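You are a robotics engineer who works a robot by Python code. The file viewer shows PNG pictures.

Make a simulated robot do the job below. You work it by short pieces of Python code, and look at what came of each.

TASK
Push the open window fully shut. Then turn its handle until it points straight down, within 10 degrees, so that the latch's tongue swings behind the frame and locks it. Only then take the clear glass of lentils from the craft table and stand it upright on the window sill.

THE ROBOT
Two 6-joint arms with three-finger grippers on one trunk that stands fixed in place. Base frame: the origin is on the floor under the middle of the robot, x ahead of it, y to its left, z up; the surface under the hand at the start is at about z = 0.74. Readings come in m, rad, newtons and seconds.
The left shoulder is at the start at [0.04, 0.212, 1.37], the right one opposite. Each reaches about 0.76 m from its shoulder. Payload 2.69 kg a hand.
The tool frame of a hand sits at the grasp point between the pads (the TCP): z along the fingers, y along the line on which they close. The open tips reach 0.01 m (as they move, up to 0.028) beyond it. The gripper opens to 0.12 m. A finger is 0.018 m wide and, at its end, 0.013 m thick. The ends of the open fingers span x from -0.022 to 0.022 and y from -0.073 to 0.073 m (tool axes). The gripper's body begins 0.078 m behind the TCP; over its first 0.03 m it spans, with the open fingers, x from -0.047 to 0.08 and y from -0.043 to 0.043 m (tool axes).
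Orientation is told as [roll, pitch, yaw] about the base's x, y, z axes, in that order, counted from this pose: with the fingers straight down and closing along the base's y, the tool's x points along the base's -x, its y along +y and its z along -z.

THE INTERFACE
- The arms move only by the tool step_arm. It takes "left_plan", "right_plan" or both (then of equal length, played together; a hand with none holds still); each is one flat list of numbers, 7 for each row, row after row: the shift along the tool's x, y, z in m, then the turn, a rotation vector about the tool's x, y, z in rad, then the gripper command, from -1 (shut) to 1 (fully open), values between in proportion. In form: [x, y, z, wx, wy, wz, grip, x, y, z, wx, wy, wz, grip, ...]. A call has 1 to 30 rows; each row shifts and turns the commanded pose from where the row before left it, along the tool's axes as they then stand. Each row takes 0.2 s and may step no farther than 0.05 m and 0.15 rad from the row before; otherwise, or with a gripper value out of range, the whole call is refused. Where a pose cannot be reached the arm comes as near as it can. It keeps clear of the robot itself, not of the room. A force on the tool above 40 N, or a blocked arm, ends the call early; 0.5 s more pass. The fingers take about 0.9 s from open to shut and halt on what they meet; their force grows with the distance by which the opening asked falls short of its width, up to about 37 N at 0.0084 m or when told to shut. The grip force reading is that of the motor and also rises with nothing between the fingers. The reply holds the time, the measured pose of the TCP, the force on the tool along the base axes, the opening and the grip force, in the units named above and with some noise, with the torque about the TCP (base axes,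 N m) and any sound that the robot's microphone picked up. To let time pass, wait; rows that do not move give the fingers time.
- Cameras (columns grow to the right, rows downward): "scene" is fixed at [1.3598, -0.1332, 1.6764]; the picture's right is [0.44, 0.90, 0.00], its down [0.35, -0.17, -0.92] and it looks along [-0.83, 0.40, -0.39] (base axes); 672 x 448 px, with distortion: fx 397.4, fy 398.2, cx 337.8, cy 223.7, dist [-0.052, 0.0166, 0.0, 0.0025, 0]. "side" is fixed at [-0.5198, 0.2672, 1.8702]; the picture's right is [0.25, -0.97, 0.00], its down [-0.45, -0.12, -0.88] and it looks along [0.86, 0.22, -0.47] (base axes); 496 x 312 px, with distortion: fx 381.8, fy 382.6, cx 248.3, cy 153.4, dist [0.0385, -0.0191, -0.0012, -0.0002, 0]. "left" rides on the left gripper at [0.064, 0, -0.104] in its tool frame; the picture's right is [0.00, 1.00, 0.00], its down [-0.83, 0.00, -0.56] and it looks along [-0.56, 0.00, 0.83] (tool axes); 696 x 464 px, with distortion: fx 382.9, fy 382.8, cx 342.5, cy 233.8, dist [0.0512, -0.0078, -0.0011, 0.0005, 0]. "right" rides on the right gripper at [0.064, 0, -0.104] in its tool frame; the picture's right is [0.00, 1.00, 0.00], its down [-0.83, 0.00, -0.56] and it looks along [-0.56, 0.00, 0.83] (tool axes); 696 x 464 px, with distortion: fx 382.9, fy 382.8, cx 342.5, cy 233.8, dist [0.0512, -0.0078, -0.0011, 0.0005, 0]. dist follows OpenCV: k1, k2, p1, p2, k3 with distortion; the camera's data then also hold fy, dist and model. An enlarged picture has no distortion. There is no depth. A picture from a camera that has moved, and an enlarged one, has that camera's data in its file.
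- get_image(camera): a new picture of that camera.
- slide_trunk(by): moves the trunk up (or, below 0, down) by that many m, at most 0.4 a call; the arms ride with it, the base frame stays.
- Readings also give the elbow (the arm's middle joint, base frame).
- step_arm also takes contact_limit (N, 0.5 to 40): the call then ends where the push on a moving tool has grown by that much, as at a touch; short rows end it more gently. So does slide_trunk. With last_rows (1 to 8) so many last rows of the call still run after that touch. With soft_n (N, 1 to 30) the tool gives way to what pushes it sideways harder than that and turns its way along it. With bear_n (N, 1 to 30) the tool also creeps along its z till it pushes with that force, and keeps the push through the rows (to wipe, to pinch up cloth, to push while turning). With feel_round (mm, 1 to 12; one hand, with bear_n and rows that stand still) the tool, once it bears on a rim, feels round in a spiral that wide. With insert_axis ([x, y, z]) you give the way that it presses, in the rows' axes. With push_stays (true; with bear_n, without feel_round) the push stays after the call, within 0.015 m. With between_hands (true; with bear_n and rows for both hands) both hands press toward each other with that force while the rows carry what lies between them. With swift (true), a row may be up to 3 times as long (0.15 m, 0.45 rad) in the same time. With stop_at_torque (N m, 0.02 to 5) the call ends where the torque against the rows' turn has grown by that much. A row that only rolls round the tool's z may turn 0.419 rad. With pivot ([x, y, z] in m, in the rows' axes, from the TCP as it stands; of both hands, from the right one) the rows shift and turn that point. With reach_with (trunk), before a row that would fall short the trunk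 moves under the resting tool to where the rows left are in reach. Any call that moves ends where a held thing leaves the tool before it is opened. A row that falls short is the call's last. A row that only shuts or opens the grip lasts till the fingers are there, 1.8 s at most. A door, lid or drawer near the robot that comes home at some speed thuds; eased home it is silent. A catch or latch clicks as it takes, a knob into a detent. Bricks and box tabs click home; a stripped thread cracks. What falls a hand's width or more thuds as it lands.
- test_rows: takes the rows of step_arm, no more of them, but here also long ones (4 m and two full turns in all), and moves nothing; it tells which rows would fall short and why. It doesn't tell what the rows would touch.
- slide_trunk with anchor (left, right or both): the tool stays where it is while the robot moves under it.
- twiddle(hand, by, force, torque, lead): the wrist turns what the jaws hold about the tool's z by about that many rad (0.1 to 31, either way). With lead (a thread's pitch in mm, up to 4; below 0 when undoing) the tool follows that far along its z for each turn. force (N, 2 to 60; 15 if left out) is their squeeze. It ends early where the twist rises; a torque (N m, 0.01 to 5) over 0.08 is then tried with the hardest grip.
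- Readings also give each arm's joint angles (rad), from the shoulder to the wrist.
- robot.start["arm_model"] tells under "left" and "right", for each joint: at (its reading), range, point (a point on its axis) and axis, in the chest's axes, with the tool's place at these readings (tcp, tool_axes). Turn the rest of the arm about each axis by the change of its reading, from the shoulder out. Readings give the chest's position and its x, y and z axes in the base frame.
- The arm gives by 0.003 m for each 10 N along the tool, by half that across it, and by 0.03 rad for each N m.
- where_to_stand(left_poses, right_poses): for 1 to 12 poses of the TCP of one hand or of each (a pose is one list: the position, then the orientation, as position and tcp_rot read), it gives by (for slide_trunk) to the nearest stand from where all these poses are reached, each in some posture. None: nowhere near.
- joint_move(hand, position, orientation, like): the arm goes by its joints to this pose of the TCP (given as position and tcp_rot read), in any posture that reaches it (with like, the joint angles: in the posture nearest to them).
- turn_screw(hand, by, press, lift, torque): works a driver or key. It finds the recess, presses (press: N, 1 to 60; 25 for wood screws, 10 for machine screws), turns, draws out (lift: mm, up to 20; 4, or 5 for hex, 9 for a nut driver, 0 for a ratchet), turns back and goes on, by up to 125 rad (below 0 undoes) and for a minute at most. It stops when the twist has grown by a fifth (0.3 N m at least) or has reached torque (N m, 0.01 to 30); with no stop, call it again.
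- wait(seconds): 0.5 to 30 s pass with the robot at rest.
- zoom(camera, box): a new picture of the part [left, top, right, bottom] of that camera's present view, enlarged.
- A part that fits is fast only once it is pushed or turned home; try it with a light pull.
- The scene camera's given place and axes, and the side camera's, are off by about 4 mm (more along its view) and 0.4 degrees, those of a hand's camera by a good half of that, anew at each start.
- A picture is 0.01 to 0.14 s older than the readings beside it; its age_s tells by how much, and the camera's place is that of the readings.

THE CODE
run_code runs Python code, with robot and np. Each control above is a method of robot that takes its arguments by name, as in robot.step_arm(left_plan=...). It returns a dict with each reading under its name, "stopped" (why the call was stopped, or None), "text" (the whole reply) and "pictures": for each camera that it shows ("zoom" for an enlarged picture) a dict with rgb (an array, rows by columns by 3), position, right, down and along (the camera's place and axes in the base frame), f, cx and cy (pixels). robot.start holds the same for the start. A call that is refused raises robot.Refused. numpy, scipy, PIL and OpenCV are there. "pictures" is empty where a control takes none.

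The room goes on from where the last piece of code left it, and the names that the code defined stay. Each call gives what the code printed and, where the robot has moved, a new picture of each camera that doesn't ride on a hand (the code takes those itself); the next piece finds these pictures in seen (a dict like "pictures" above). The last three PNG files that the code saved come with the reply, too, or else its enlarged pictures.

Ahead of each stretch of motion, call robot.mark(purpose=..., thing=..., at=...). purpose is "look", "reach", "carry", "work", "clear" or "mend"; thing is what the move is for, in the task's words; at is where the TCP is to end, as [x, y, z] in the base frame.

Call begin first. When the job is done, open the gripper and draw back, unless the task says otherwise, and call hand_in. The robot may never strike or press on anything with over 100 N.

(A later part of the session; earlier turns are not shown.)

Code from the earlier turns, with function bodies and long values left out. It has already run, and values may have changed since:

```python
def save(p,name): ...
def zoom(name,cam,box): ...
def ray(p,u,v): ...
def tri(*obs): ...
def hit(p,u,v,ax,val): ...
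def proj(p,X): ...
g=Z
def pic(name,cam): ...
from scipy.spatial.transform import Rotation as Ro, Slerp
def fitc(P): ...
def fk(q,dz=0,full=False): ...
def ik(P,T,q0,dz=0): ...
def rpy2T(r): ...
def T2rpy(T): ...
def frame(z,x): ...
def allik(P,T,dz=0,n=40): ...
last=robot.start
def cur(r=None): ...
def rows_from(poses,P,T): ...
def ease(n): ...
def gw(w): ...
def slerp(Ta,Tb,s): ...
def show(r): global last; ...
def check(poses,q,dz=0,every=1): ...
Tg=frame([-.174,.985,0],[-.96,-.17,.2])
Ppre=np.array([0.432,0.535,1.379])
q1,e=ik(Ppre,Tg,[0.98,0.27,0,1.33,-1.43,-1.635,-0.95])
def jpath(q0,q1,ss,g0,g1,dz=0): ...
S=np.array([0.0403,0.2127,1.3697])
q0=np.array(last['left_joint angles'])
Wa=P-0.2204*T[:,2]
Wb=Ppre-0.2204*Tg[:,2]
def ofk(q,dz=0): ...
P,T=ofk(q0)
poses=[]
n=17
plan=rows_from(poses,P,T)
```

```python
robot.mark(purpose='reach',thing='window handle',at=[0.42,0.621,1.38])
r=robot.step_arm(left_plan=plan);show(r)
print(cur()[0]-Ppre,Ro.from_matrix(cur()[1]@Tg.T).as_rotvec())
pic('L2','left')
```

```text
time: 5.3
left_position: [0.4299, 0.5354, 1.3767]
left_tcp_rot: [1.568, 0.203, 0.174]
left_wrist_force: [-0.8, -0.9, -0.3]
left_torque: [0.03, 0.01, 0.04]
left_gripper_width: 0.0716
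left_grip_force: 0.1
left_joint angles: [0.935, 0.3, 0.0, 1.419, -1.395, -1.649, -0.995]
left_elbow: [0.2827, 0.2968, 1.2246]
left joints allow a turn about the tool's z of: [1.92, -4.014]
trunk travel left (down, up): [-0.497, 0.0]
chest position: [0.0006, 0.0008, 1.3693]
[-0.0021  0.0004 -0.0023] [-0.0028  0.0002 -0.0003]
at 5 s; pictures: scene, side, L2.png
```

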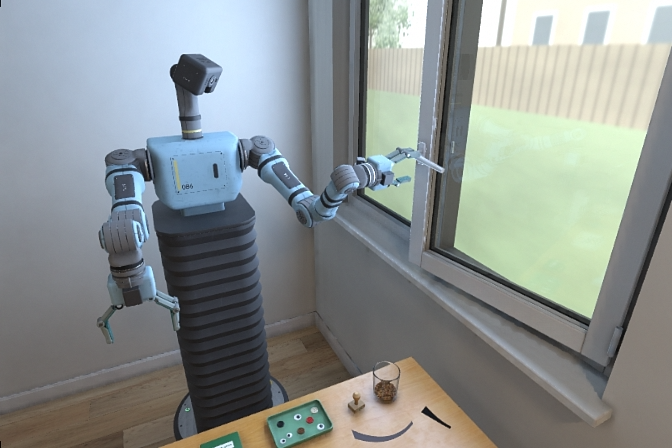

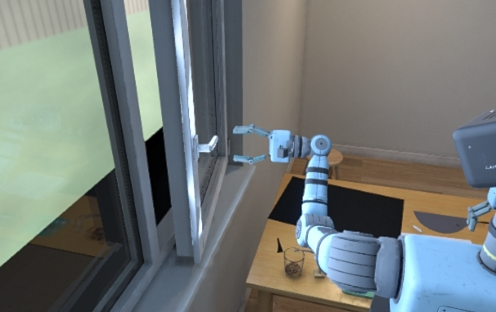

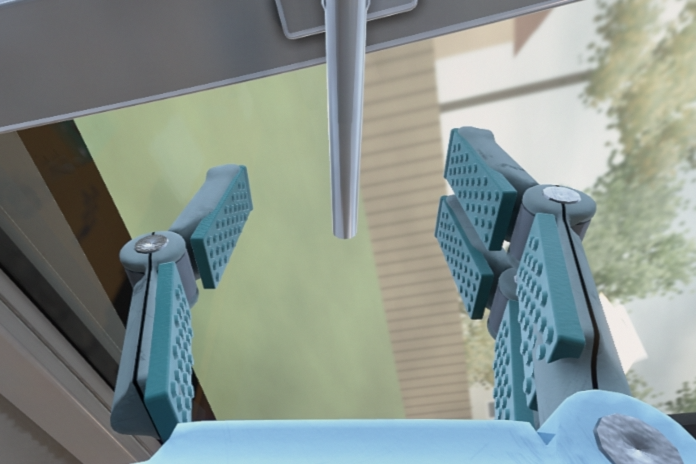

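```python
print('tip',tri((g['sc_handle'],377,285),(g['si_handle'],280,96),(g['L2'],345,236)))
print('tip',tri((g['sc_handle'],377,285),(g['L2'],345,236)),tri((g['si_handle'],280,96),(g['L2'],345,236)))
print('plate corner top',tri((g['sc_handle'],281,131),(g['L2'],415,5)))
print('plate corner bot',tri((g['sc_handle'],270,252),(g['L2'],288,36)))
print(proj(g['L2'],[[0.4778,0.6325,1.3679],[0.3616,0.6095,1.3927],[0.42,0.621,1.38]]))
# check the camera offsets with the finger tips
P,T=cur()
zoom('sc_h2','scene',[375,125,465,185]);zoom('si_h2','side',[185,115,275,172])
for nm in('sc_h2','si_h2'):
    print(nm,proj(g[nm],[P,P+T@[0,-0.0358,0.02],P+T@[0,0.0358,0.02]]))
zoom('L2z','left',[230,0,470,260])
```

```text
tip (array([0.4789, 0.6323, 1.3667]), [0.0028, 0.0007, 0.0022])
tip (array([0.4792, 0.6324, 1.3671]), [0.0025, 0.0025]) (array([0.4801, 0.6328, 1.3649]), [0.0004, 0.0004])
plate corner top (array([0.368 , 0.6504, 1.4256]), [0.0031, 0.0031])
plate corner bot (array([0.3688, 0.648 , 1.3582]), [0.0017, 0.0017])
[[349.7579 232.0771]
 [352.8077 -10.9494]
 [350.476  134.6325]]
sc_h2 [[226.6078 322.4958]
 [243.6033 396.326 ]
 [282.8033 230.9389]]
si_h2 [[313.632  163.6201]
 [275.6701 227.2002]
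 [276.2517  96.2493]]
at 5 s; pictures: sc_h2.png, si_h2.png, L2z.png
```

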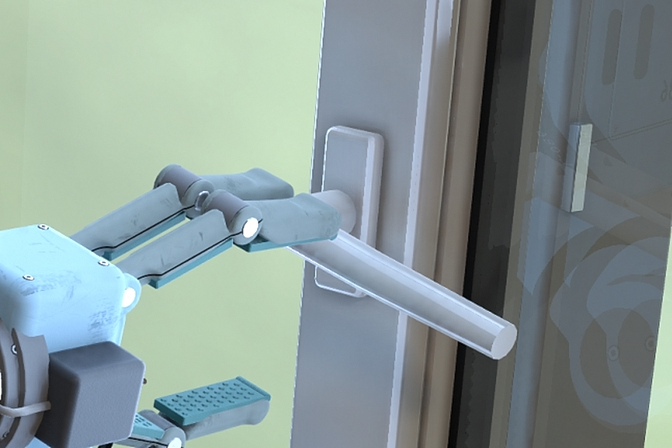

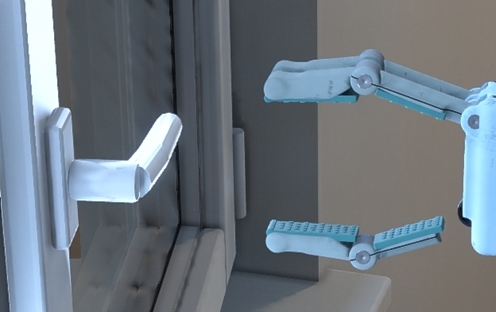

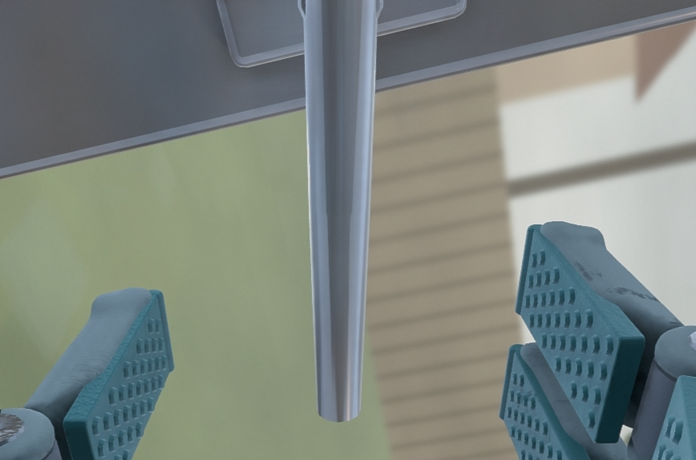

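```python
print([hit(g['sc_hinge'],u,v,2,0.994) for u,v in[(395,183),(308,135),(80,2)]],[hit(g['sc_bottom'],u,v,2,0.994) for u,v in[(214,226),(284,262),(600,445)]])
Tg2=frame([-np.sin(.172),np.cos(.172),0],-(np.array([0.480,0.6325,1.365])-[0.362,0.611,1.390]))
Pg=np.array([0.425,0.6222,1.3767])-0.003*Tg2[:,2]
P,T=cur()
poses=[(P+(Pg-P)*s,slerp(T,Tg2,s),gw(0.07-0.025*s)) for s in ease(6)]+[(Pg,Tg2,-1)]
robot.mark(purpose='reach',thing='window handle',at=[float(x) for x in Pg])
r=robot.step_arm(left_plan=rows_from(poses,P,T));show(r)
print(cur()[0]-Pg,Ro.from_matrix(cur()[1]@Tg2.T).as_rotvec())
pic('L3','left');zoom('si_h3','side',[170,115,260,172]);zoom('sc_h3','scene',[375,125,465,185])
```

```text
[array([0.9808, 0.7668, 0.994 ]), array([0.9233, 0.7582, 0.994 ]), array([0.7364, 0.7393, 0.994 ])] [array([0.3228, 0.653 , 0.994 ]), array([0.3819, 0.6648, 0.994 ]), array([0.6243, 0.6956, 0.994 ])]
rows 7 max step 0.021 max turn 0.0011
time: 7.9
left_position: [0.426, 0.6198, 1.3743]
left_tcp_rot: [1.57, 0.206, 0.174]
left_wrist_force: [-3.4, -0.8, -1.4]
left_torque: [0.07, 0.0, 0.03]
left_gripper_width: 0.016
left_grip_force: 36.9
left_joint angles: [0.965, 0.501, 0.0, 1.25, -1.201, -1.553, -0.88]
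left_elbow: [0.2691, 0.3519, 1.2463]
left joints allow a turn about the tool's z of: [2.094, -3.84]
trunk travel left (down, up): [-0.497, 0.0]
chest position: [-0.0001, 0.0008, 1.37]
[ 0.0005  0.0006 -0.0024] [-0.0009  0.0004  0.0022]
at 8 s; pictures: scene, side, L3.png, si_h3.png, sc_h3.png
```

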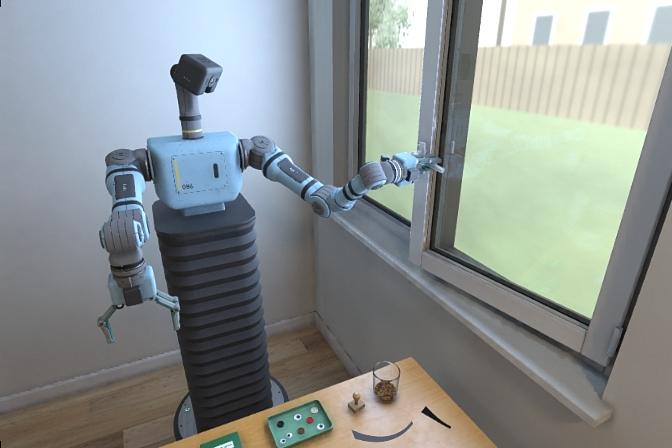

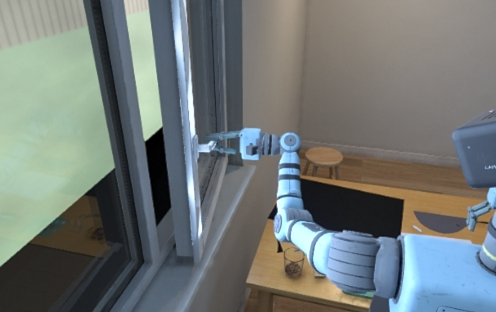

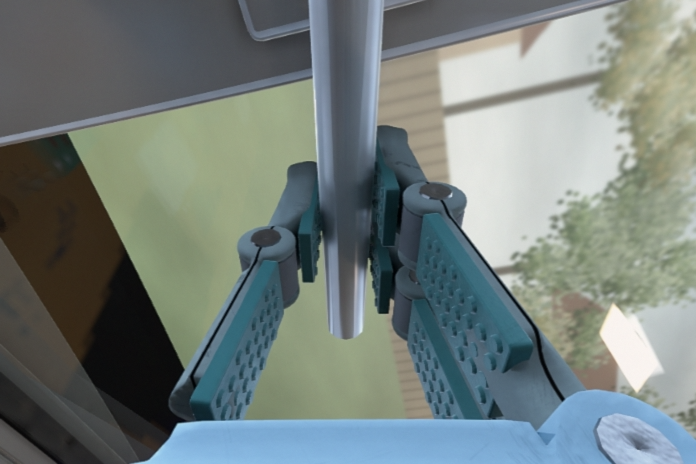

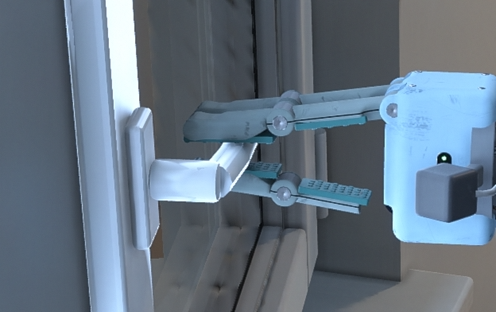

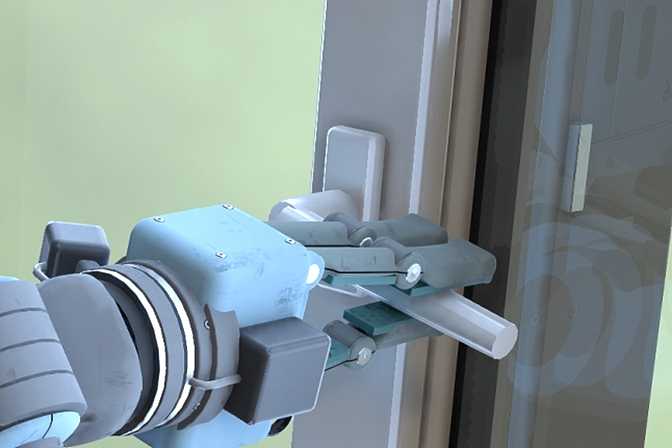

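```python
H=np.array([0.986,0.762,0])
P,T=cur();P_open,T_open=P.copy(),T.copy()
poses=[]
for a in np.linspace(0,0.186,22)[1:]:
    R=Ro.from_rotvec([0,0,-a]).as_matrix();poses.append((H+R@(P-H),R@T,-1))
check(poses,last['left_joint angles'],every=5)
robot.mark(purpose='work',thing='window',at=[0.410,0.717,1.374])
r=robot.step_arm(left_plan=rows_from(poses,P,T),contact_limit=15);show(r);print(r['stopped'])
pic('L4','left');zoom('si_4','side',[110,110,290,300]);zoom('sc_h4','scene',[385,105,505,185])
```

```text
0 [0.4248 0.6248 1.3743] [ 0.9552  0.519   0.      1.2601 -1.1761 -1.5479 -0.8802] 0.0
5 [0.4192 0.6497 1.3743] [ 0.9214  0.5984  0.      1.2828 -1.0674 -1.505  -0.8788] 0.0
10 [0.4148 0.6749 1.3743] [ 0.8932  0.6765  0.      1.2835 -0.9616 -1.4534 -0.8659] 0.0
15 [0.4115 0.7003 1.3743] [ 0.872   0.7505  0.      1.2623 -0.8634 -1.3887 -0.8454] 0.0
20 [0.4094 0.7258 1.3743] [ 0.8608  0.8169  0.      1.2183 -0.7777 -1.3072 -0.8222] 0.0
rows 21 max step 0.0051 max turn 0.0089
time: 12.7
left_position: [0.4092, 0.7189, 1.3741]
left_tcp_rot: [1.567, 0.209, -0.009]
left_wrist_force: [-1.1, -11.5, -3.9]
left_torque: [-0.14, 0.0, 0.1]
left_gripper_width: 0.016
left_grip_force: 36.5
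left_joint angles: [0.855, 0.81, 0.0, 1.241, -0.778, -1.332, -0.834]
left_elbow: [0.2107, 0.4251, 1.2605]
left joints allow a turn about the tool's z of: [2.094, -3.84]
trunk travel left (down, up): [-0.497, 0.0]
chest position: [0.0014, -0.0019, 1.3698]
None
at 13 s; pictures: scene, side, L4.png, si_4.png, sc_h4.png
```

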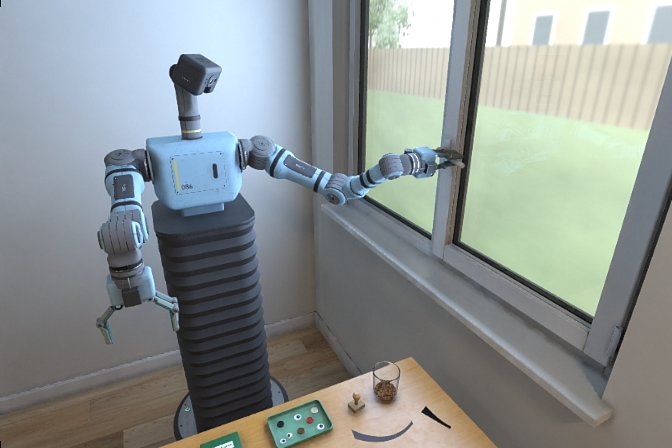

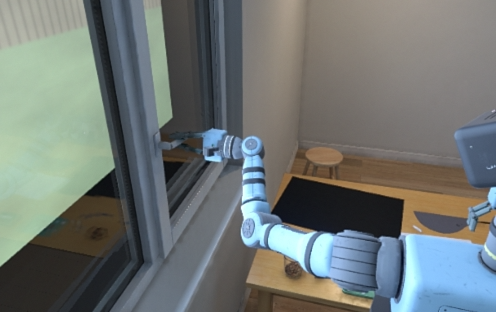

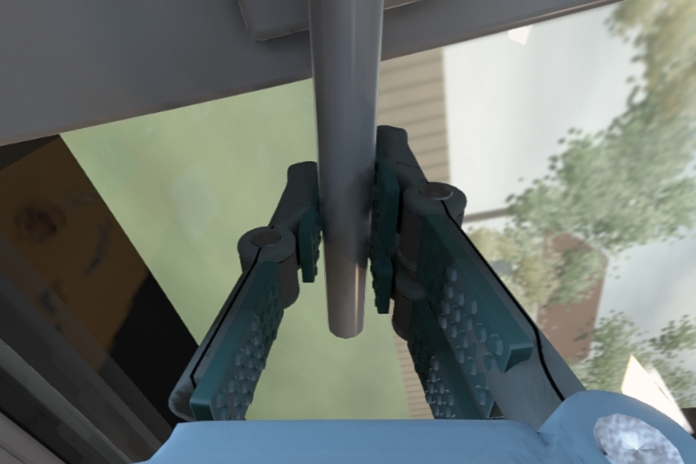

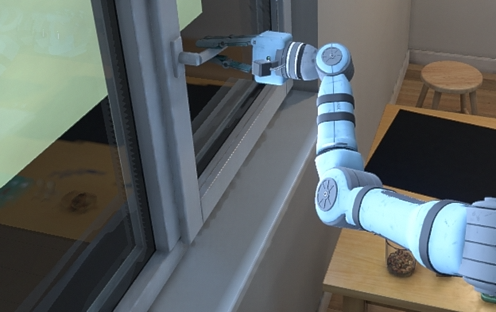

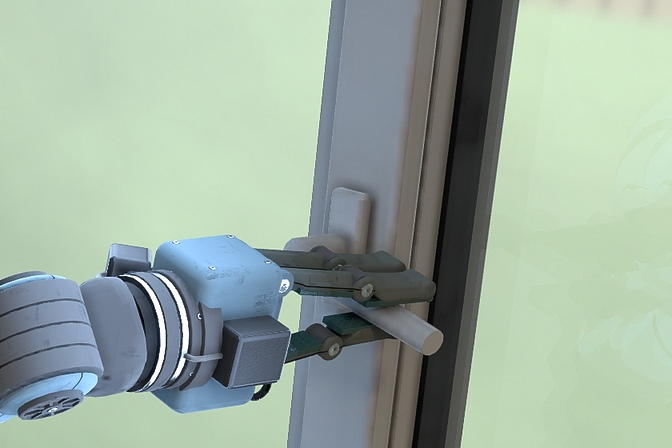

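```python
zoom('si_b4','side',[125,225,205,275]);zoom('sc_b4','scene',[395,215,500,285]);zoom('si_h4','side',[140,115,220,165])
```

```text
at 13 s; pictures: si_b4.png, sc_b4.png, si_h4.png
```

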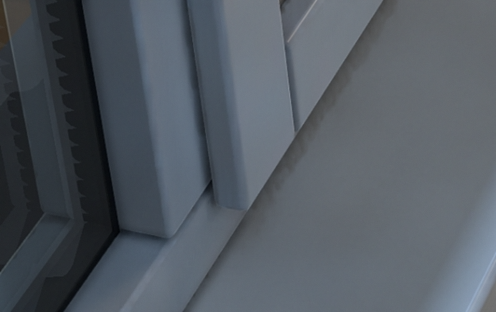

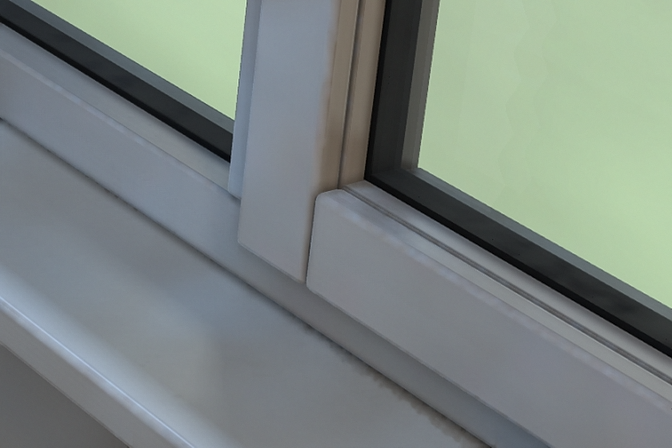

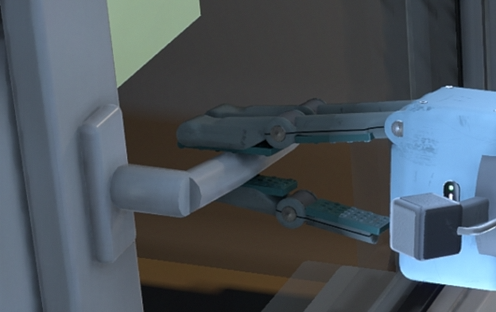

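```python
print('corner',tri((g['sc_b4'],238,243),(g['si_b4'],247,210)))
print('bottom edge',[hit(g['sc_b4'],u,v,2,0.994) for u,v in[(238,243),(304,283),(560,447)]])
print('plate top',tri((g['sc_h4'],347,191),(g['si_h4'],107,116)))
print('hub',tri((g['sc_h4'],296,250),(g['si_h4'],186,194)))
R=Ro.from_rotvec([0,0,-0.174]).as_matrix()
for X in ([0.3616,0.6095,1.3927],[0.3547,0.6428,1.3925],[0.3561,0.6437,1.4271],[0.368,0.6504,1.4256],[0.3688,0.648,1.3582],[0.480,0.6325,1.365]): print(H+R@(np.array(X)-H))
print('plate in hand cam',[hit(g['L4'],u,v,1,0.760) for u,v in[(254,40),(238,2),(305,31),(415,3)]])
print('stile edge',[hit(g['L4'],u,v,1,0.769) for u,v in[(0,143),(310,77),(600,4)]])
print('lever',[hit(g['L4'],u,v,1,0.722) for u,v in[(346,5),(346,120),(347,335)]])
print('plate scene',[hit(g['sc_h4'],u,v,1,0.760) for u,v in[(333,189),(360,194)]])
print('plate side',[hit(g['si_h4'],u,v,1,0.758) for u,v in[(94,126),(120,106),(112,262),(136,238)]])
```

```text
corner (array([0.3155, 0.7654, 0.9948]), [0.0015, 0.0015])
bottom edge [array([0.3132, 0.7688, 0.994 ]), array([0.3703, 0.7711, 0.994 ]), array([0.5682, 0.7724, 0.994 ])]
plate top (array([0.3443, 0.7546, 1.4276]), [0.0024, 0.0024])
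hub (array([0.3437, 0.7204, 1.3947]), [0.0036, 0.0036])
[0.3446 0.7199 1.3927]
[0.3436 0.7539 1.3925]
[0.3451 0.7545 1.4271]
[0.358  0.7591 1.4256]
[0.3584 0.7566 1.3582]
[0.4652 0.7221 1.365 ]
plate in hand cam [array([0.3591, 0.76  , 1.3541]), array([0.3479, 0.76  , 1.3529]), array([0.36  , 0.76  , 1.3716]), array([0.3601, 0.76  , 1.4081])]
stile edge [array([0.3755, 0.769 , 1.2384]), array([0.3759, 0.769 , 1.3684]), array([0.3754, 0.769 , 1.4695])]
lever [array([0.3533, 0.722 , 1.3868]), array([0.3797, 0.722 , 1.3812]), array([0.4666, 0.722 , 1.3633])]
plate scene [array([0.3274, 0.76  , 1.4275]), array([0.3513, 0.76  , 1.4286])]
plate side [array([0.3393, 0.758 , 1.4221]), array([0.3644, 0.758 , 1.4207]), array([0.3401, 0.758 , 1.3531]), array([0.3647, 0.758 , 1.353 ])]
at 13 s; pictures: none, as the robot has not moved
```

```python
Pc,Tc,_=poses[-1]
A=np.array([0.3445,0,1.388])
turn=[]
for s in ease(16):
    R=Ro.from_rotvec([0,1.366*s,0]).as_matrix();turn.append((A+R@(Pc-A),R@Tc,-1))
check(turn,last['left_joint angles'],every=4)
plan=rows_from(turn,Pc,Tc)
t=robot.test_rows(left_plan=plan)['text'];print(t)
if t.startswith('every row'):
    robot.mark(purpose='work',thing='window handle',at=[0.344,0.719,1.322])
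    r=robot.step_arm(left_plan=plan,stop_at_torque=2.0);show(r);print(r['stopped'])
    pic('L5','left');zoom('si_h5','side',[135,115,245,185]);zoom('sc_h5','scene',[385,115,505,195])
```

```text
0 [0.4092 0.7258 1.3734] [ 0.8576  0.8176  0.      1.2195 -0.7767 -1.3079 -0.8332] 0.0
4 [0.4023 0.7258 1.3555] [ 0.7787  0.8407  0.      1.2583 -0.7448 -1.3327 -1.0785] 0.0
8 [0.3789 0.7258 1.3314] [ 0.6043  0.9233  0.      1.3736 -0.645  -1.4115 -1.5086] 0.0
12 [0.3519 0.7258 1.3221] [ 0.4296  1.0434  0.      1.495  -0.5167 -1.507  -1.8492] 0.0
15 [0.3443 0.7258 1.3217] [ 0.379   1.0851  0.      1.5277 -0.4743 -1.5353 -1.9314] 0.0
rows 16 max step 0.0088 max turn 0.1332
every row is in reach
time: 18.1
left_position: [0.3568, 0.7193, 1.323]
left_tcp_rot: [1.227, 1.522, -0.367]
left_wrist_force: [19.3, -8.8, -0.5]
left_torque: [-0.46, -1.51, -0.41]
left_gripper_width: 0.0211
left_grip_force: 36.6
left_joint angles: [0.389, 1.082, 0.0, 1.545, -0.463, -1.532, -1.897]
left_elbow: [0.1187, 0.471, 1.2536]
left joints allow a turn about the tool's z of: [1.047, -4.887]
trunk travel left (down, up): [-0.497, 0.0]
chest position: [0.0074, -0.0021, 1.3706]
None
at 18 s; pictures: scene, side, L5.png, si_h5.png, sc_h5.png
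```

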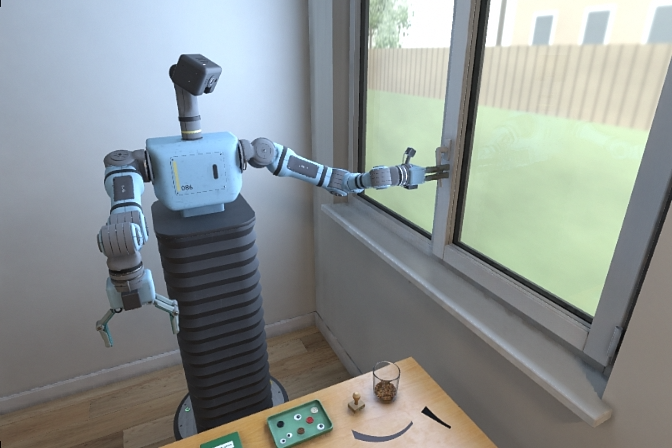

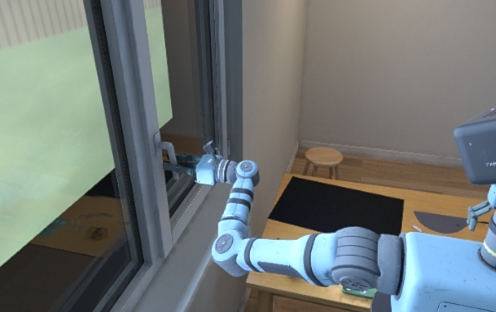

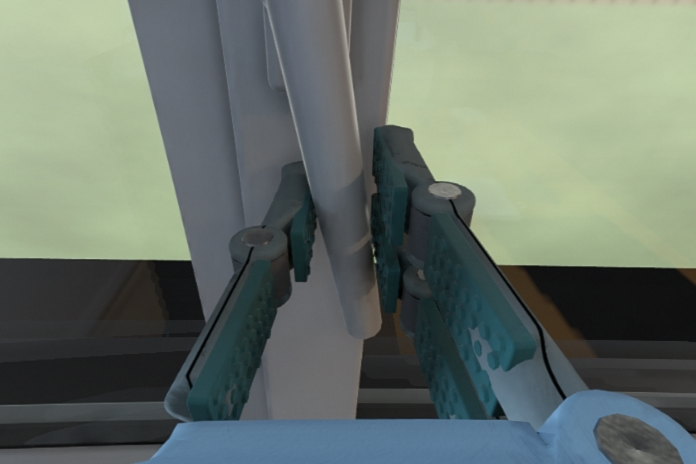

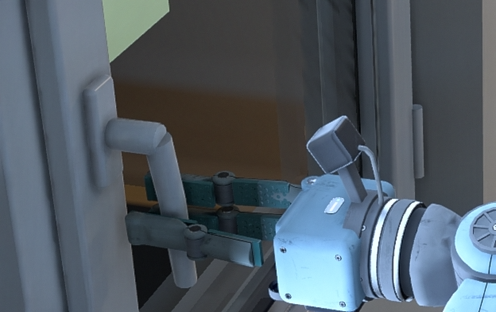

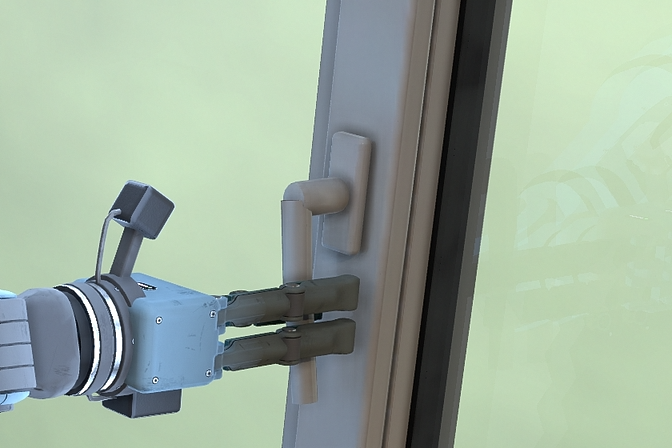

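```python
def lever_angle(p,pts,y=0.722):
    X=np.array([hit(p,u,v,1,y) for u,v in pts]);d=X[-1]-X[0];print(X,'deg from down',np.degrees(np.arctan2(d[0],-d[2])))
lever_angle(g['L5'],[(303,5),(322,120),(364,333)])
lever_angle(g['sc_h5'],[(296,203),(303,399)],0.724)
print(tri((g['sc_h5'],303,399),(g['si_h5'],185,281),(g['L5'],364,333)))
print('hub',tri((g['sc_h5'],296,198),(g['si_h5'],156,136)))
print('plate top',tri((g['sc_h5'],348,135),(g['si_h5'],99,83)))
for y in (0.80,0.82,0.84,0.86): print('keeper',hit(g['sc_h2'],585,125,1,y),hit(g['sc_h2'],578,210,1,y))
print(Ro.from_matrix(cur()[1]@turn[-1][1].T).as_rotvec())
zoom('si_b5','side',[125,225,205,275]);zoom('sc_b5','scene',[395,215,500,285]);zoom('si_h5b','side',[140,115,220,165])
```

```text
[[0.3454 0.722  1.381 ]
 [0.3501 0.722  1.3542]
 [0.3682 0.722  1.2666]] deg from down 11.27140135708966
[[0.3428 0.724  1.392 ]
 [0.3667 0.724  1.2779]] deg from down 11.830438358812783
(array([0.3668, 0.7212, 1.2745]), [0.0043, 0.0018, 0.0046])
hub (array([0.3441, 0.7215, 1.3942]), [0.0015, 0.0015])
plate top (array([0.3432, 0.7562, 1.4276]), [0.0021, 0.0021])
keeper [0.3259 0.8    1.413 ] [0.3276 0.8    1.3745]
keeper [0.3037 0.82   1.4074] [0.3055 0.82   1.368 ]
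keeper [0.2815 0.84   1.4017] [0.2833 0.84   1.3615]
keeper [0.2594 0.86   1.3961] [0.2612 0.86   1.355 ]
[-0.0053 -0.0471 -0.0213]
at 18 s; pictures: si_b5.png, sc_b5.png, si_h5b.png
```

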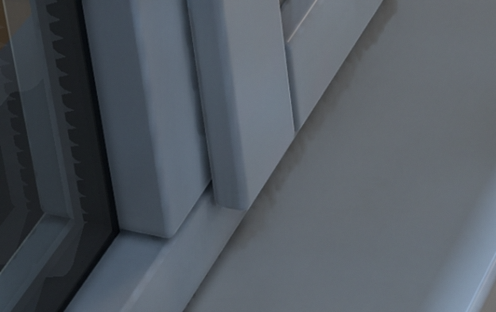

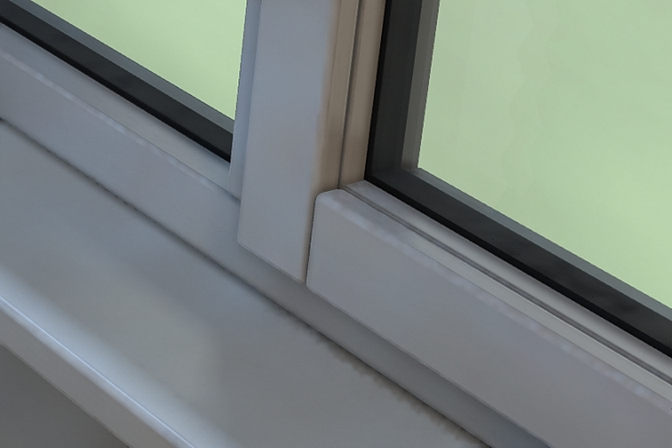

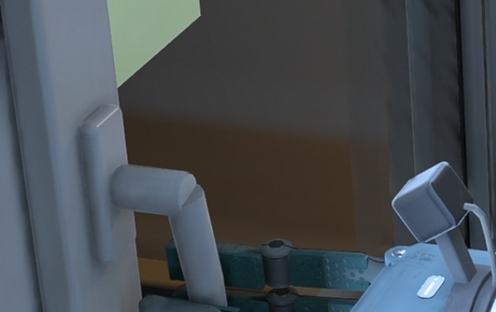

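```python
Pc,Tc,_=turn[-1]
turn2=[]
for s in np.linspace(0,1,5)[1:]:
    R=Ro.from_rotvec([0,0.13*s,0]).as_matrix();turn2.append((A+R@(Pc-A),R@Tc,-1))
robot.mark(purpose='work',thing='window handle',at=[0.346,0.719,1.322])
r=robot.step_arm(left_plan=rows_from(turn2,Pc,Tc),contact_limit=9);show(r);print(r['stopped'])
pic('L6','left');zoom('sc_h6','scene',[385,115,505,195])
```

```text
rows 4 max step 0.0022 max turn 0.0325
time: 19.4
left_position: [0.3494, 0.718, 1.3216]
left_tcp_rot: [-1.342, 1.482, -2.934]
left_wrist_force: [21.7, -9.3, 0.1]
left_torque: [-0.25, -1.46, -0.22]
left_gripper_width: 0.0214
left_grip_force: 36.8
left_joint angles: [0.328, 1.133, 0.0, 1.58, -0.41, -1.567, -1.984]
left_elbow: [0.1059, 0.4786, 1.2606]
left joints allow a turn about the tool's z of: [0.873, -4.887]
trunk travel left (down, up): [-0.497, 0.0]
chest position: [0.0078, -0.0019, 1.3705]
None
at 19 s; pictures: scene, side, L6.png, sc_h6.png
```

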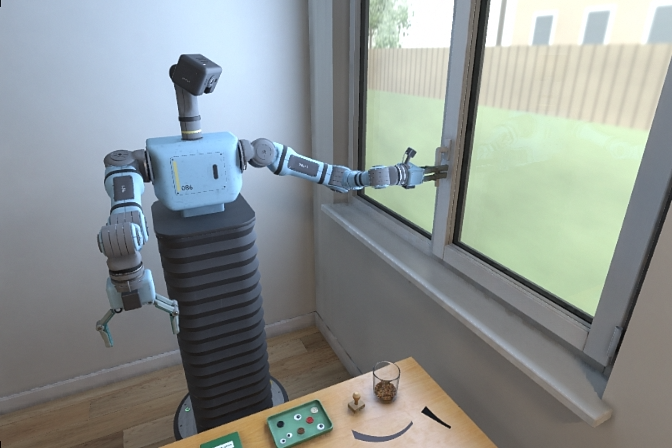

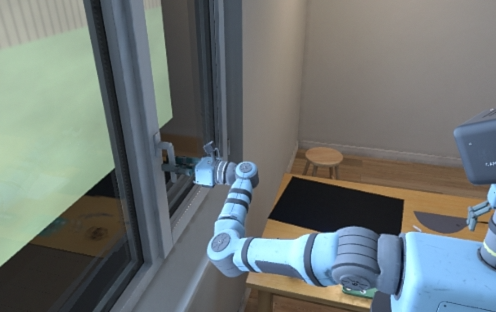

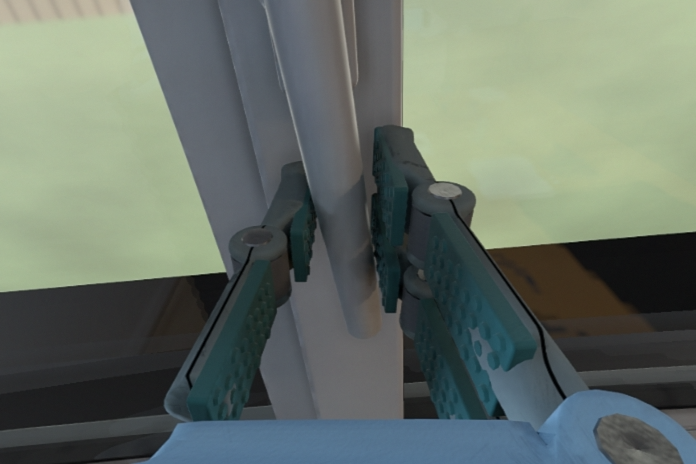

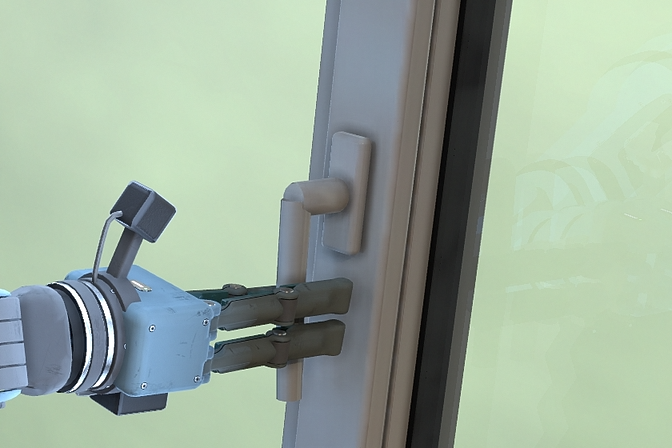

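```python
lever_angle(g['L6'],[(303,5),(322,120),(364,333)])
lever_angle(g['sc_h6'],[(295,203),(289,397)],0.724)
Pc,Tc,_=turn2[-1]
turn3=[]
for s in (0.5,1):
    R=Ro.from_rotvec([0,0.065*s,0]).as_matrix();turn3.append((A+R@(Pc-A),R@Tc,-1))
robot.mark(purpose='work',thing='window handle',at=[0.345,0.719,1.322])
r=robot.step_arm(left_plan=rows_from(turn3,Pc,Tc),contact_limit=8);show(r);print(r['stopped'])
pic('L7','left');zoom('sc_h7','scene',[385,115,505,195])
```

```text
[[0.346  0.722  1.3802]
 [0.3472 0.722  1.353 ]
 [0.3537 0.722  1.2639]] deg from down 3.787915365950281
[[0.3419 0.724  1.3918]
 [0.3539 0.724  1.2756]] deg from down 5.896047312797994
rows 2 max step 0.0022 max turn 0.0325
time: 20.3
left_position: [0.3446, 0.7184, 1.3218]
left_tcp_rot: [-1.426, 1.417, -3.021]
left_wrist_force: [19.8, -8.8, -2.9]
left_torque: [-0.46, -1.48, -0.29]
left_gripper_width: 0.0214
left_grip_force: 36.5
left_joint angles: [0.3, 1.159, 0.0, 1.597, -0.384, -1.583, -2.026]
left_elbow: [0.1032, 0.4819, 1.2648]
left joints allow a turn about the tool's z of: [0.873, -5.061]
trunk travel left (down, up): [-0.497, 0.0]
chest position: [0.0077, -0.0017, 1.3706]
heard: thud
None
at 20 s; pictures: scene, side, L7.png, sc_h7.png
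```

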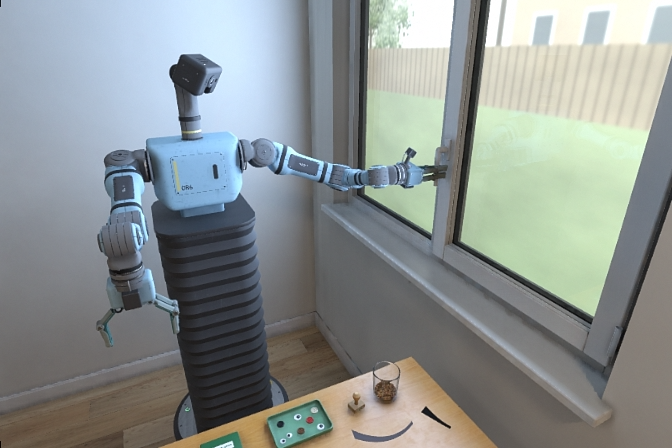

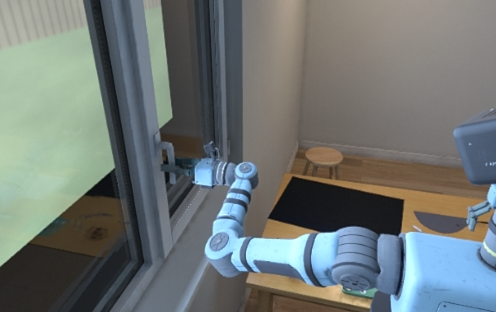

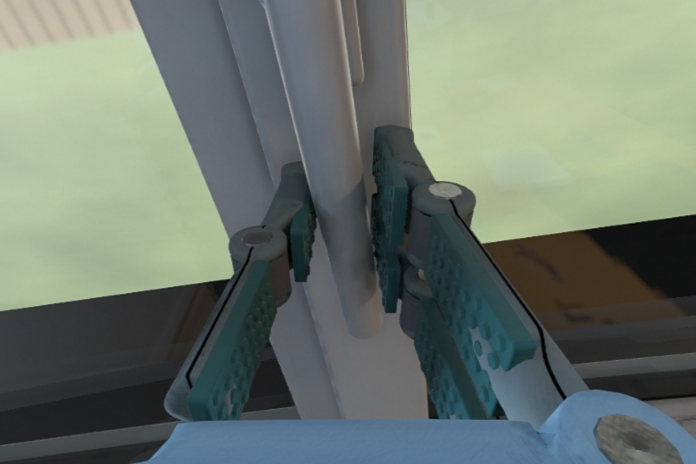

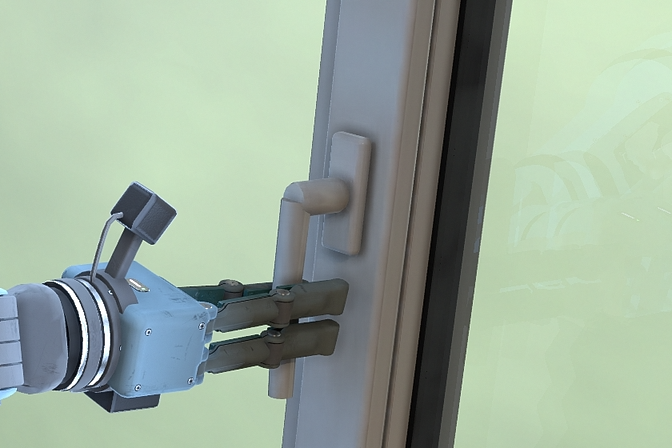

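```python
lever_angle(g['L7'],[(303,5),(322,120),(364,333)])
lever_angle(g['sc_h7'],[(295,203),(280,395)],0.724)
def Ttool(az,tilt):
    az,tilt=np.radians([az,tilt]);return frame([np.cos(az)*np.cos(tilt),np.sin(az)*np.cos(tilt),-np.sin(tilt)],[0,0,1])
DZ=-0.25
Tgl=Ttool(17,30);G=np.array([0.615,0.382,0.793]);Pgl=G-0.003*Tgl[:,2];Pgpre=Pgl-0.10*Tgl[:,2]
qg,e=ik(Pgl,Tgl,[0.5,0.2,0,1.2,0,-0.6,0],DZ);print('grasp',qg,e,fk(qg,DZ,True)[2][3])
qp,e=ik(Pgpre,Tgl,qg,DZ);print('pre',qp,e,fk(qp,DZ,True)[2][3])
for xs,az in[(0.42,75),(0.45,80),(0.42,85)]:
    qs,e=ik(np.array([xs,0.70,1.006]),Ttool(az,30),qg,DZ);print('sill',qs,e,fk(qs,DZ,True)[2][3])
Pc,Tc,_=turn3[-1]
Pn,Tn=turn[-1][0]-[0,0.007,0],turn[-1][1]
path=[(Pc+(Pn-Pc)*s,slerp(Tc,Tn,s),gw(0.07)) for s in(0.4,0.8,1.0)]
Pe=Pgpre-[0,0,DZ]
B=[Pn,Pn+[0,-0.17,0],Pe+[-0.04,0.10,0.12],Pe]
def bez(B,s): return (1-s)**3*B[0]+3*s*(1-s)**2*B[1]+3*s*s*(1-s)*B[2]+s**3*B[3]
def sm(x): x=np.clip(x,0,1);return x*x*(3-2*x)
for s in ease(19):
    w=np.clip((s-0.08)/0.92,0,1);w=0.5*w+0.5*sm(w)
    path.append((bez(B,s),slerp(Tn,Tgl,w),gw(0.07+0.045*sm((s-0.1)/0.6))))
check(path,last['left_joint angles'])
plan=rows_from(path,Pc,Tc)
print(robot.test_rows(left_plan=plan)['text'])
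```

```text
[[0.3454 0.722  1.3822]
 [0.3447 0.722  1.3549]
 [0.3452 0.722  1.2649]] deg from down -0.09769091899597902
[[0.3419 0.724  1.3918]
 [0.3456 0.724  1.2745]] deg from down 1.806684716159682
grasp [ 0.4702  0.2972  0.      1.2933 -0.0022 -0.7563 -2.8326] 1.9298170439792337e-09 [0.192  0.2985 0.8825]
pre [ 0.2207  0.366   0.      1.8899  0.0037 -1.1167 -2.73  ] 2.0951640198714147e-13 [0.1273 0.3176 0.8588]
sill [ 0.6714  0.9687  0.      1.371  -0.0362 -1.5072 -2.266 ] 6.776108476780629e-11 [0.1653 0.4542 1.007 ]
sill [ 0.902   0.7884  0.      1.1198 -0.3047 -1.4446 -2.3098] 5.613316243566956e-09 [0.2196 0.4206 1.0134]
sill [ 0.8304  0.8326  0.      1.2171 -0.2941 -1.5568 -2.2477] 1.484590027798059e-08 [0.2046 0.4295 1.0072]
0 [0.3366 0.723  1.3225] [ 0.3232  1.1312  0.      1.5723 -0.4282 -1.5757 -2.0129] 0.0
1 [0.3417 0.7202 1.322 ] [ 0.3567  1.0964  0.      1.5623 -0.4628 -1.5663 -1.964 ] 0.0
2 [0.3443 0.7188 1.3217] [ 0.3724  1.0798  0.      1.5572 -0.4793 -1.5615 -1.9382] 0.0
3 [0.3443 0.7153 1.3217] [ 0.3698  1.0766  0.      1.5713 -0.4825 -1.574  -1.9421] 0.0
4 [0.3446 0.7052 1.3215] [ 0.3652  1.0637  0.      1.6105 -0.4958 -1.6084 -1.9562] 0.0
5 [0.3458 0.6889 1.3206] [ 0.3663  1.0325  0.      1.6658 -0.5287 -1.6556 -1.9863] 0.0
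6 [0.3488 0.6675 1.3182] [ 0.3601  0.9971  0.      1.7439 -0.5548 -1.7059 -2.0282] 0.0
7 [0.3546 0.6422 1.3137] [ 0.3435  0.9636  0.      1.8433 -0.5579 -1.7496 -2.0787] 0.0
8 [0.3637 0.6142 1.3063] [ 0.3317  0.9136  0.      1.9425 -0.5587 -1.7754 -2.1427] 0.0
9 [0.3766 0.5847 1.2955] [ 0.3225  0.8504  0.      2.0329 -0.5479 -1.7782 -2.2137] 0.0
10 [0.3929 0.5548 1.281 ] [ 0.312   0.7826  0.      2.1064 -0.5153 -1.7575 -2.2815] 0.0
11 [0.4119 0.5254 1.2631] [ 0.2977  0.7201  0.      2.1567 -0.4558 -1.7154 -2.3381] 0.0
12 [0.4323 0.4972 1.2424] [ 0.2798  0.669   0.      2.1795 -0.3734 -1.6534 -2.3823] 0.0
13 [0.4529 0.4706 1.2198] [ 0.2611  0.6277  0.      2.1744 -0.2808 -1.5736 -2.421 ] 0.0
14 [0.4722 0.446  1.1962] [ 0.2455  0.5898  0.      2.145  -0.192  -1.4825 -2.4642] 0.0
15 [0.4892 0.4238 1.173 ] [ 0.2351  0.5498  0.      2.0991 -0.1173 -1.3906 -2.5164] 0.0
16 [0.5032 0.4041 1.1512] [ 0.2293  0.5067  0.      2.046  -0.0613 -1.3076 -2.5739] 0.0
17 [0.5138 0.3874 1.1319] [ 0.2263  0.4636  0.      1.9942 -0.0247 -1.2386 -2.6286] 0.0
18 [0.5214 0.3739 1.116 ] [ 0.2243  0.4244  0.      1.95   -0.0051 -1.1852 -2.6737] 0.0
19 [0.5262 0.364  1.1042] [ 0.2226  0.3931  0.      1.9169  0.0024 -1.1472 -2.7056] 0.0
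20 [0.5289 0.358  1.097 ] [ 0.2213  0.373   0.      1.8967  0.0038 -1.1244 -2.724 ] 0.0
21 [0.5297 0.3559 1.0945] [ 0.2207  0.366   0.      1.8899  0.0037 -1.1167 -2.73  ] 0.0
rows 22 max step 0.0406 max turn 0.1514
every row is in reach
at 20 s; pictures: scene, side
```

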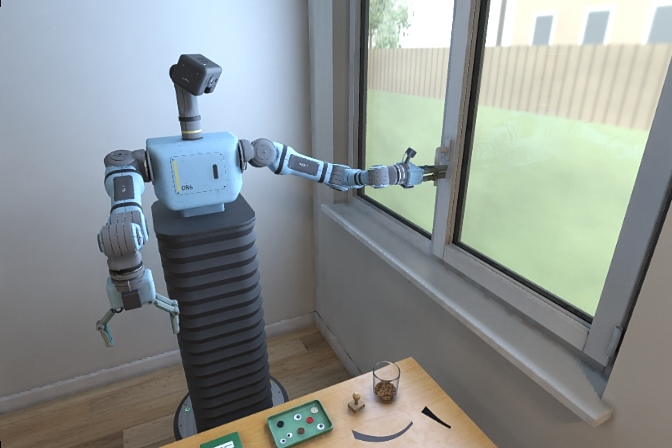

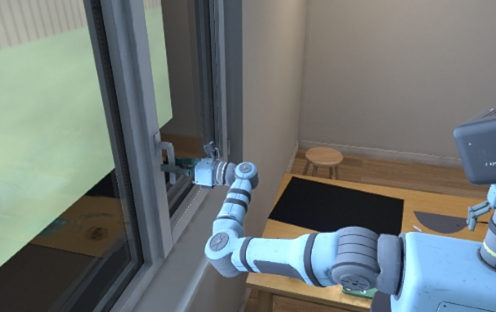

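```python
path=[(Pc+(Pn-Pc)*s,slerp(Tc,Tn,s),gw(0.07)) for s in(0.4,0.8,1.0)]
path+=[(Pn-[0,d,0],Tn,gw(0.07)) for d in(0.012,0.035,0.06)]
robot.mark(purpose='clear',thing='window handle',at=[float(x) for x in path[-1][0]])
r=robot.step_arm(left_plan=rows_from(path,Pc,Tc));show(r);print(r['stopped'])
Pc,Tc,_=path[-1]
print(cur()[0]-Pc,Ro.from_matrix(cur()[1]@Tc.T).as_rotvec())
pic('L8','left');zoom('sc_h8','scene',[385,115,505,195]);zoom('si_b8','side',[125,225,205,275])
```

```text
rows 6 max step 0.025 max turn 0.078
time: 22.5
left_position: [0.3419, 0.6581, 1.3258]
left_tcp_rot: [-0.302, 1.56, -1.88]
left_wrist_force: [1.1, -0.4, -0.6]
left_torque: [0.03, -0.01, -0.01]
left_gripper_width: 0.0698
left_grip_force: 0.1
left_joint angles: [0.354, 1.004, 0.0, 1.798, -0.565, -1.763, -2.051]
left_elbow: [0.12, 0.4588, 1.2307]
left joints allow a turn about the tool's z of: [0.873, -5.061]
trunk travel left (down, up): [-0.497, 0.0]
chest position: [0.0014, -0.0009, 1.3699]
None
[-0.0024 -0.0007  0.0041] [ 0.0014  0.002  -0.0056]
at 23 s; pictures: scene, side, L8.png, sc_h8.png, si_b8.png
```

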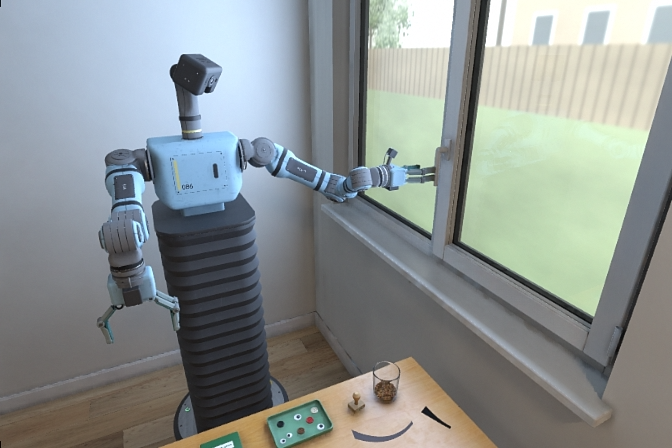

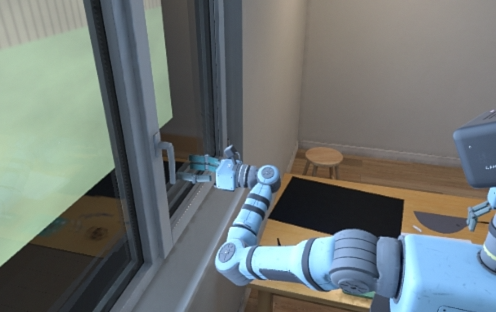

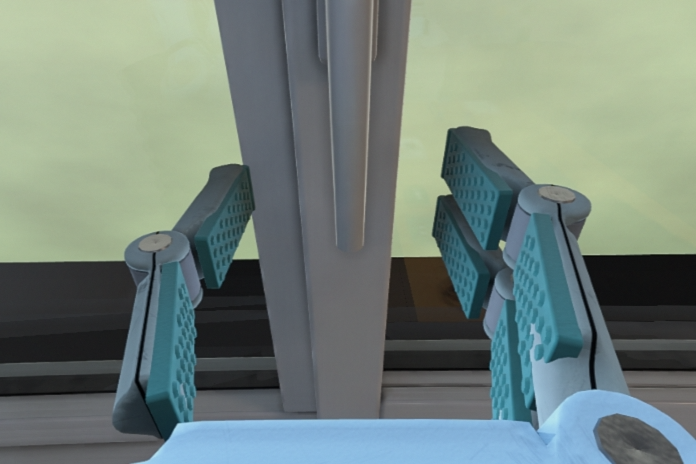

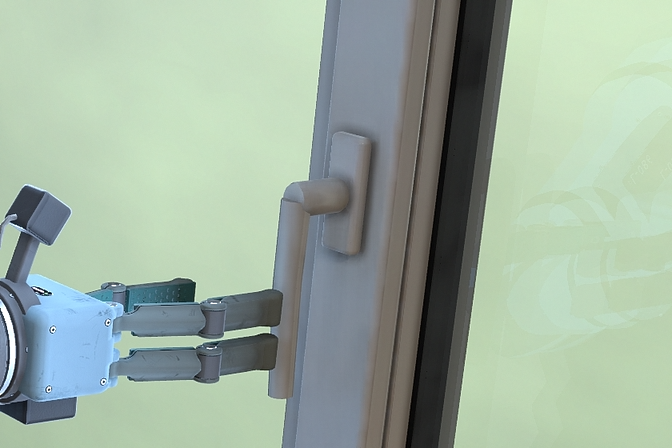

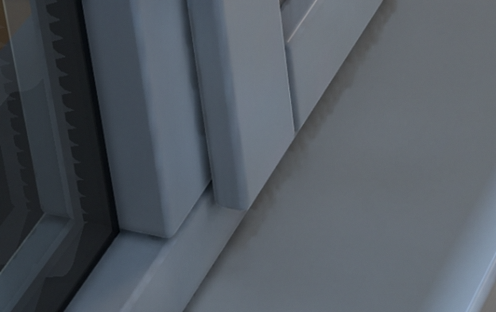

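```python
lever_angle(g['L8'],[(349,5),(350,245)])
P,T=cur()
B=[P,P+[0.03,-0.11,-0.02],Pe+[-0.04,0.09,0.11],Pe]
path=[(bez(B,s),slerp(T,Tgl,s),gw(0.07+0.045*sm(s/0.7))) for s in ease(16)]
check(path,last['left_joint angles'],every=3)
plan=rows_from(path,P,T)
t=robot.test_rows(left_plan=plan)['text'];print(t)
if t.startswith('every row'):
    robot.mark(purpose='reach',thing='clear glass of lentils',at=[float(x) for x in Pgl])
    r=robot.step_arm(left_plan=plan)
    print(cur(r)[0]-Pe,r['stopped'])
    if r['stopped'] is None and np.linalg.norm(cur(r)[0]-Pe)<0.012:
        r=robot.slide_trunk(by=DZ)
    show(r);print(r['stopped'])
    print(cur()[0]-Pgpre,Ro.from_matrix(cur()[1]@Tgl.T).as_rotvec())
    pic('L9','left');zoom('sc_g9','scene',[290,310,470,430])
```

```text
[[0.3447 0.722  1.3786]
 [0.3455 0.722  1.2682]] deg from down 0.41517954114484734
0 [0.3428 0.6549 1.3252] [ 0.3479  1.0063  0.      1.813  -0.5557 -1.7647 -2.0523] 0.0
3 [0.3602 0.6103 1.312 ] [ 0.2907  0.9926  0.      2.0081 -0.4555 -1.8105 -2.1133] 0.0
6 [0.41   0.5294 1.2669] [ 0.2831  0.7812  0.      2.1711 -0.3891 -1.726  -2.304 ] 0.0
9 [0.4753 0.4426 1.1917] [ 0.2559  0.5231  0.      2.1231 -0.2684 -1.4684 -2.4917] 0.0
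12 [0.518  0.3789 1.1221] [ 0.2278  0.3977  0.      1.967  -0.0875 -1.2129 -2.6489] 0.0
15 [0.5297 0.3559 1.0945] [ 0.2207  0.366   0.      1.8899  0.0037 -1.1167 -2.73  ] 0.0
rows 16 max step 0.0448 max turn 0.132
every row is in reach
[ 0.0037 -0.     -0.0012] None
time: 29.5
left_position: [0.5334, 0.3555, 0.8439]
left_tcp_rot: [0.004, 1.049, -2.835]
left_wrist_force: [-1.4, 0.4, 0.3]
left_torque: [-0.02, -0.03, -0.02]
left_gripper_width: 0.1149
left_grip_force: 0.0
left_joint angles: [0.232, 0.36, 0.0, 1.874, -0.003, -1.108, -2.73]
left_elbow: [0.1273, 0.3156, 0.8618]
trunk travel left (down, up): [-0.247, 0.25]
chest position: [0.0009, -0.0011, 1.1195]
None
[ 0.0037 -0.0004 -0.0006] [-0.0014 -0.0023  0.0064]
at 29 s; pictures: scene, side, L9.png, sc_g9.png
```

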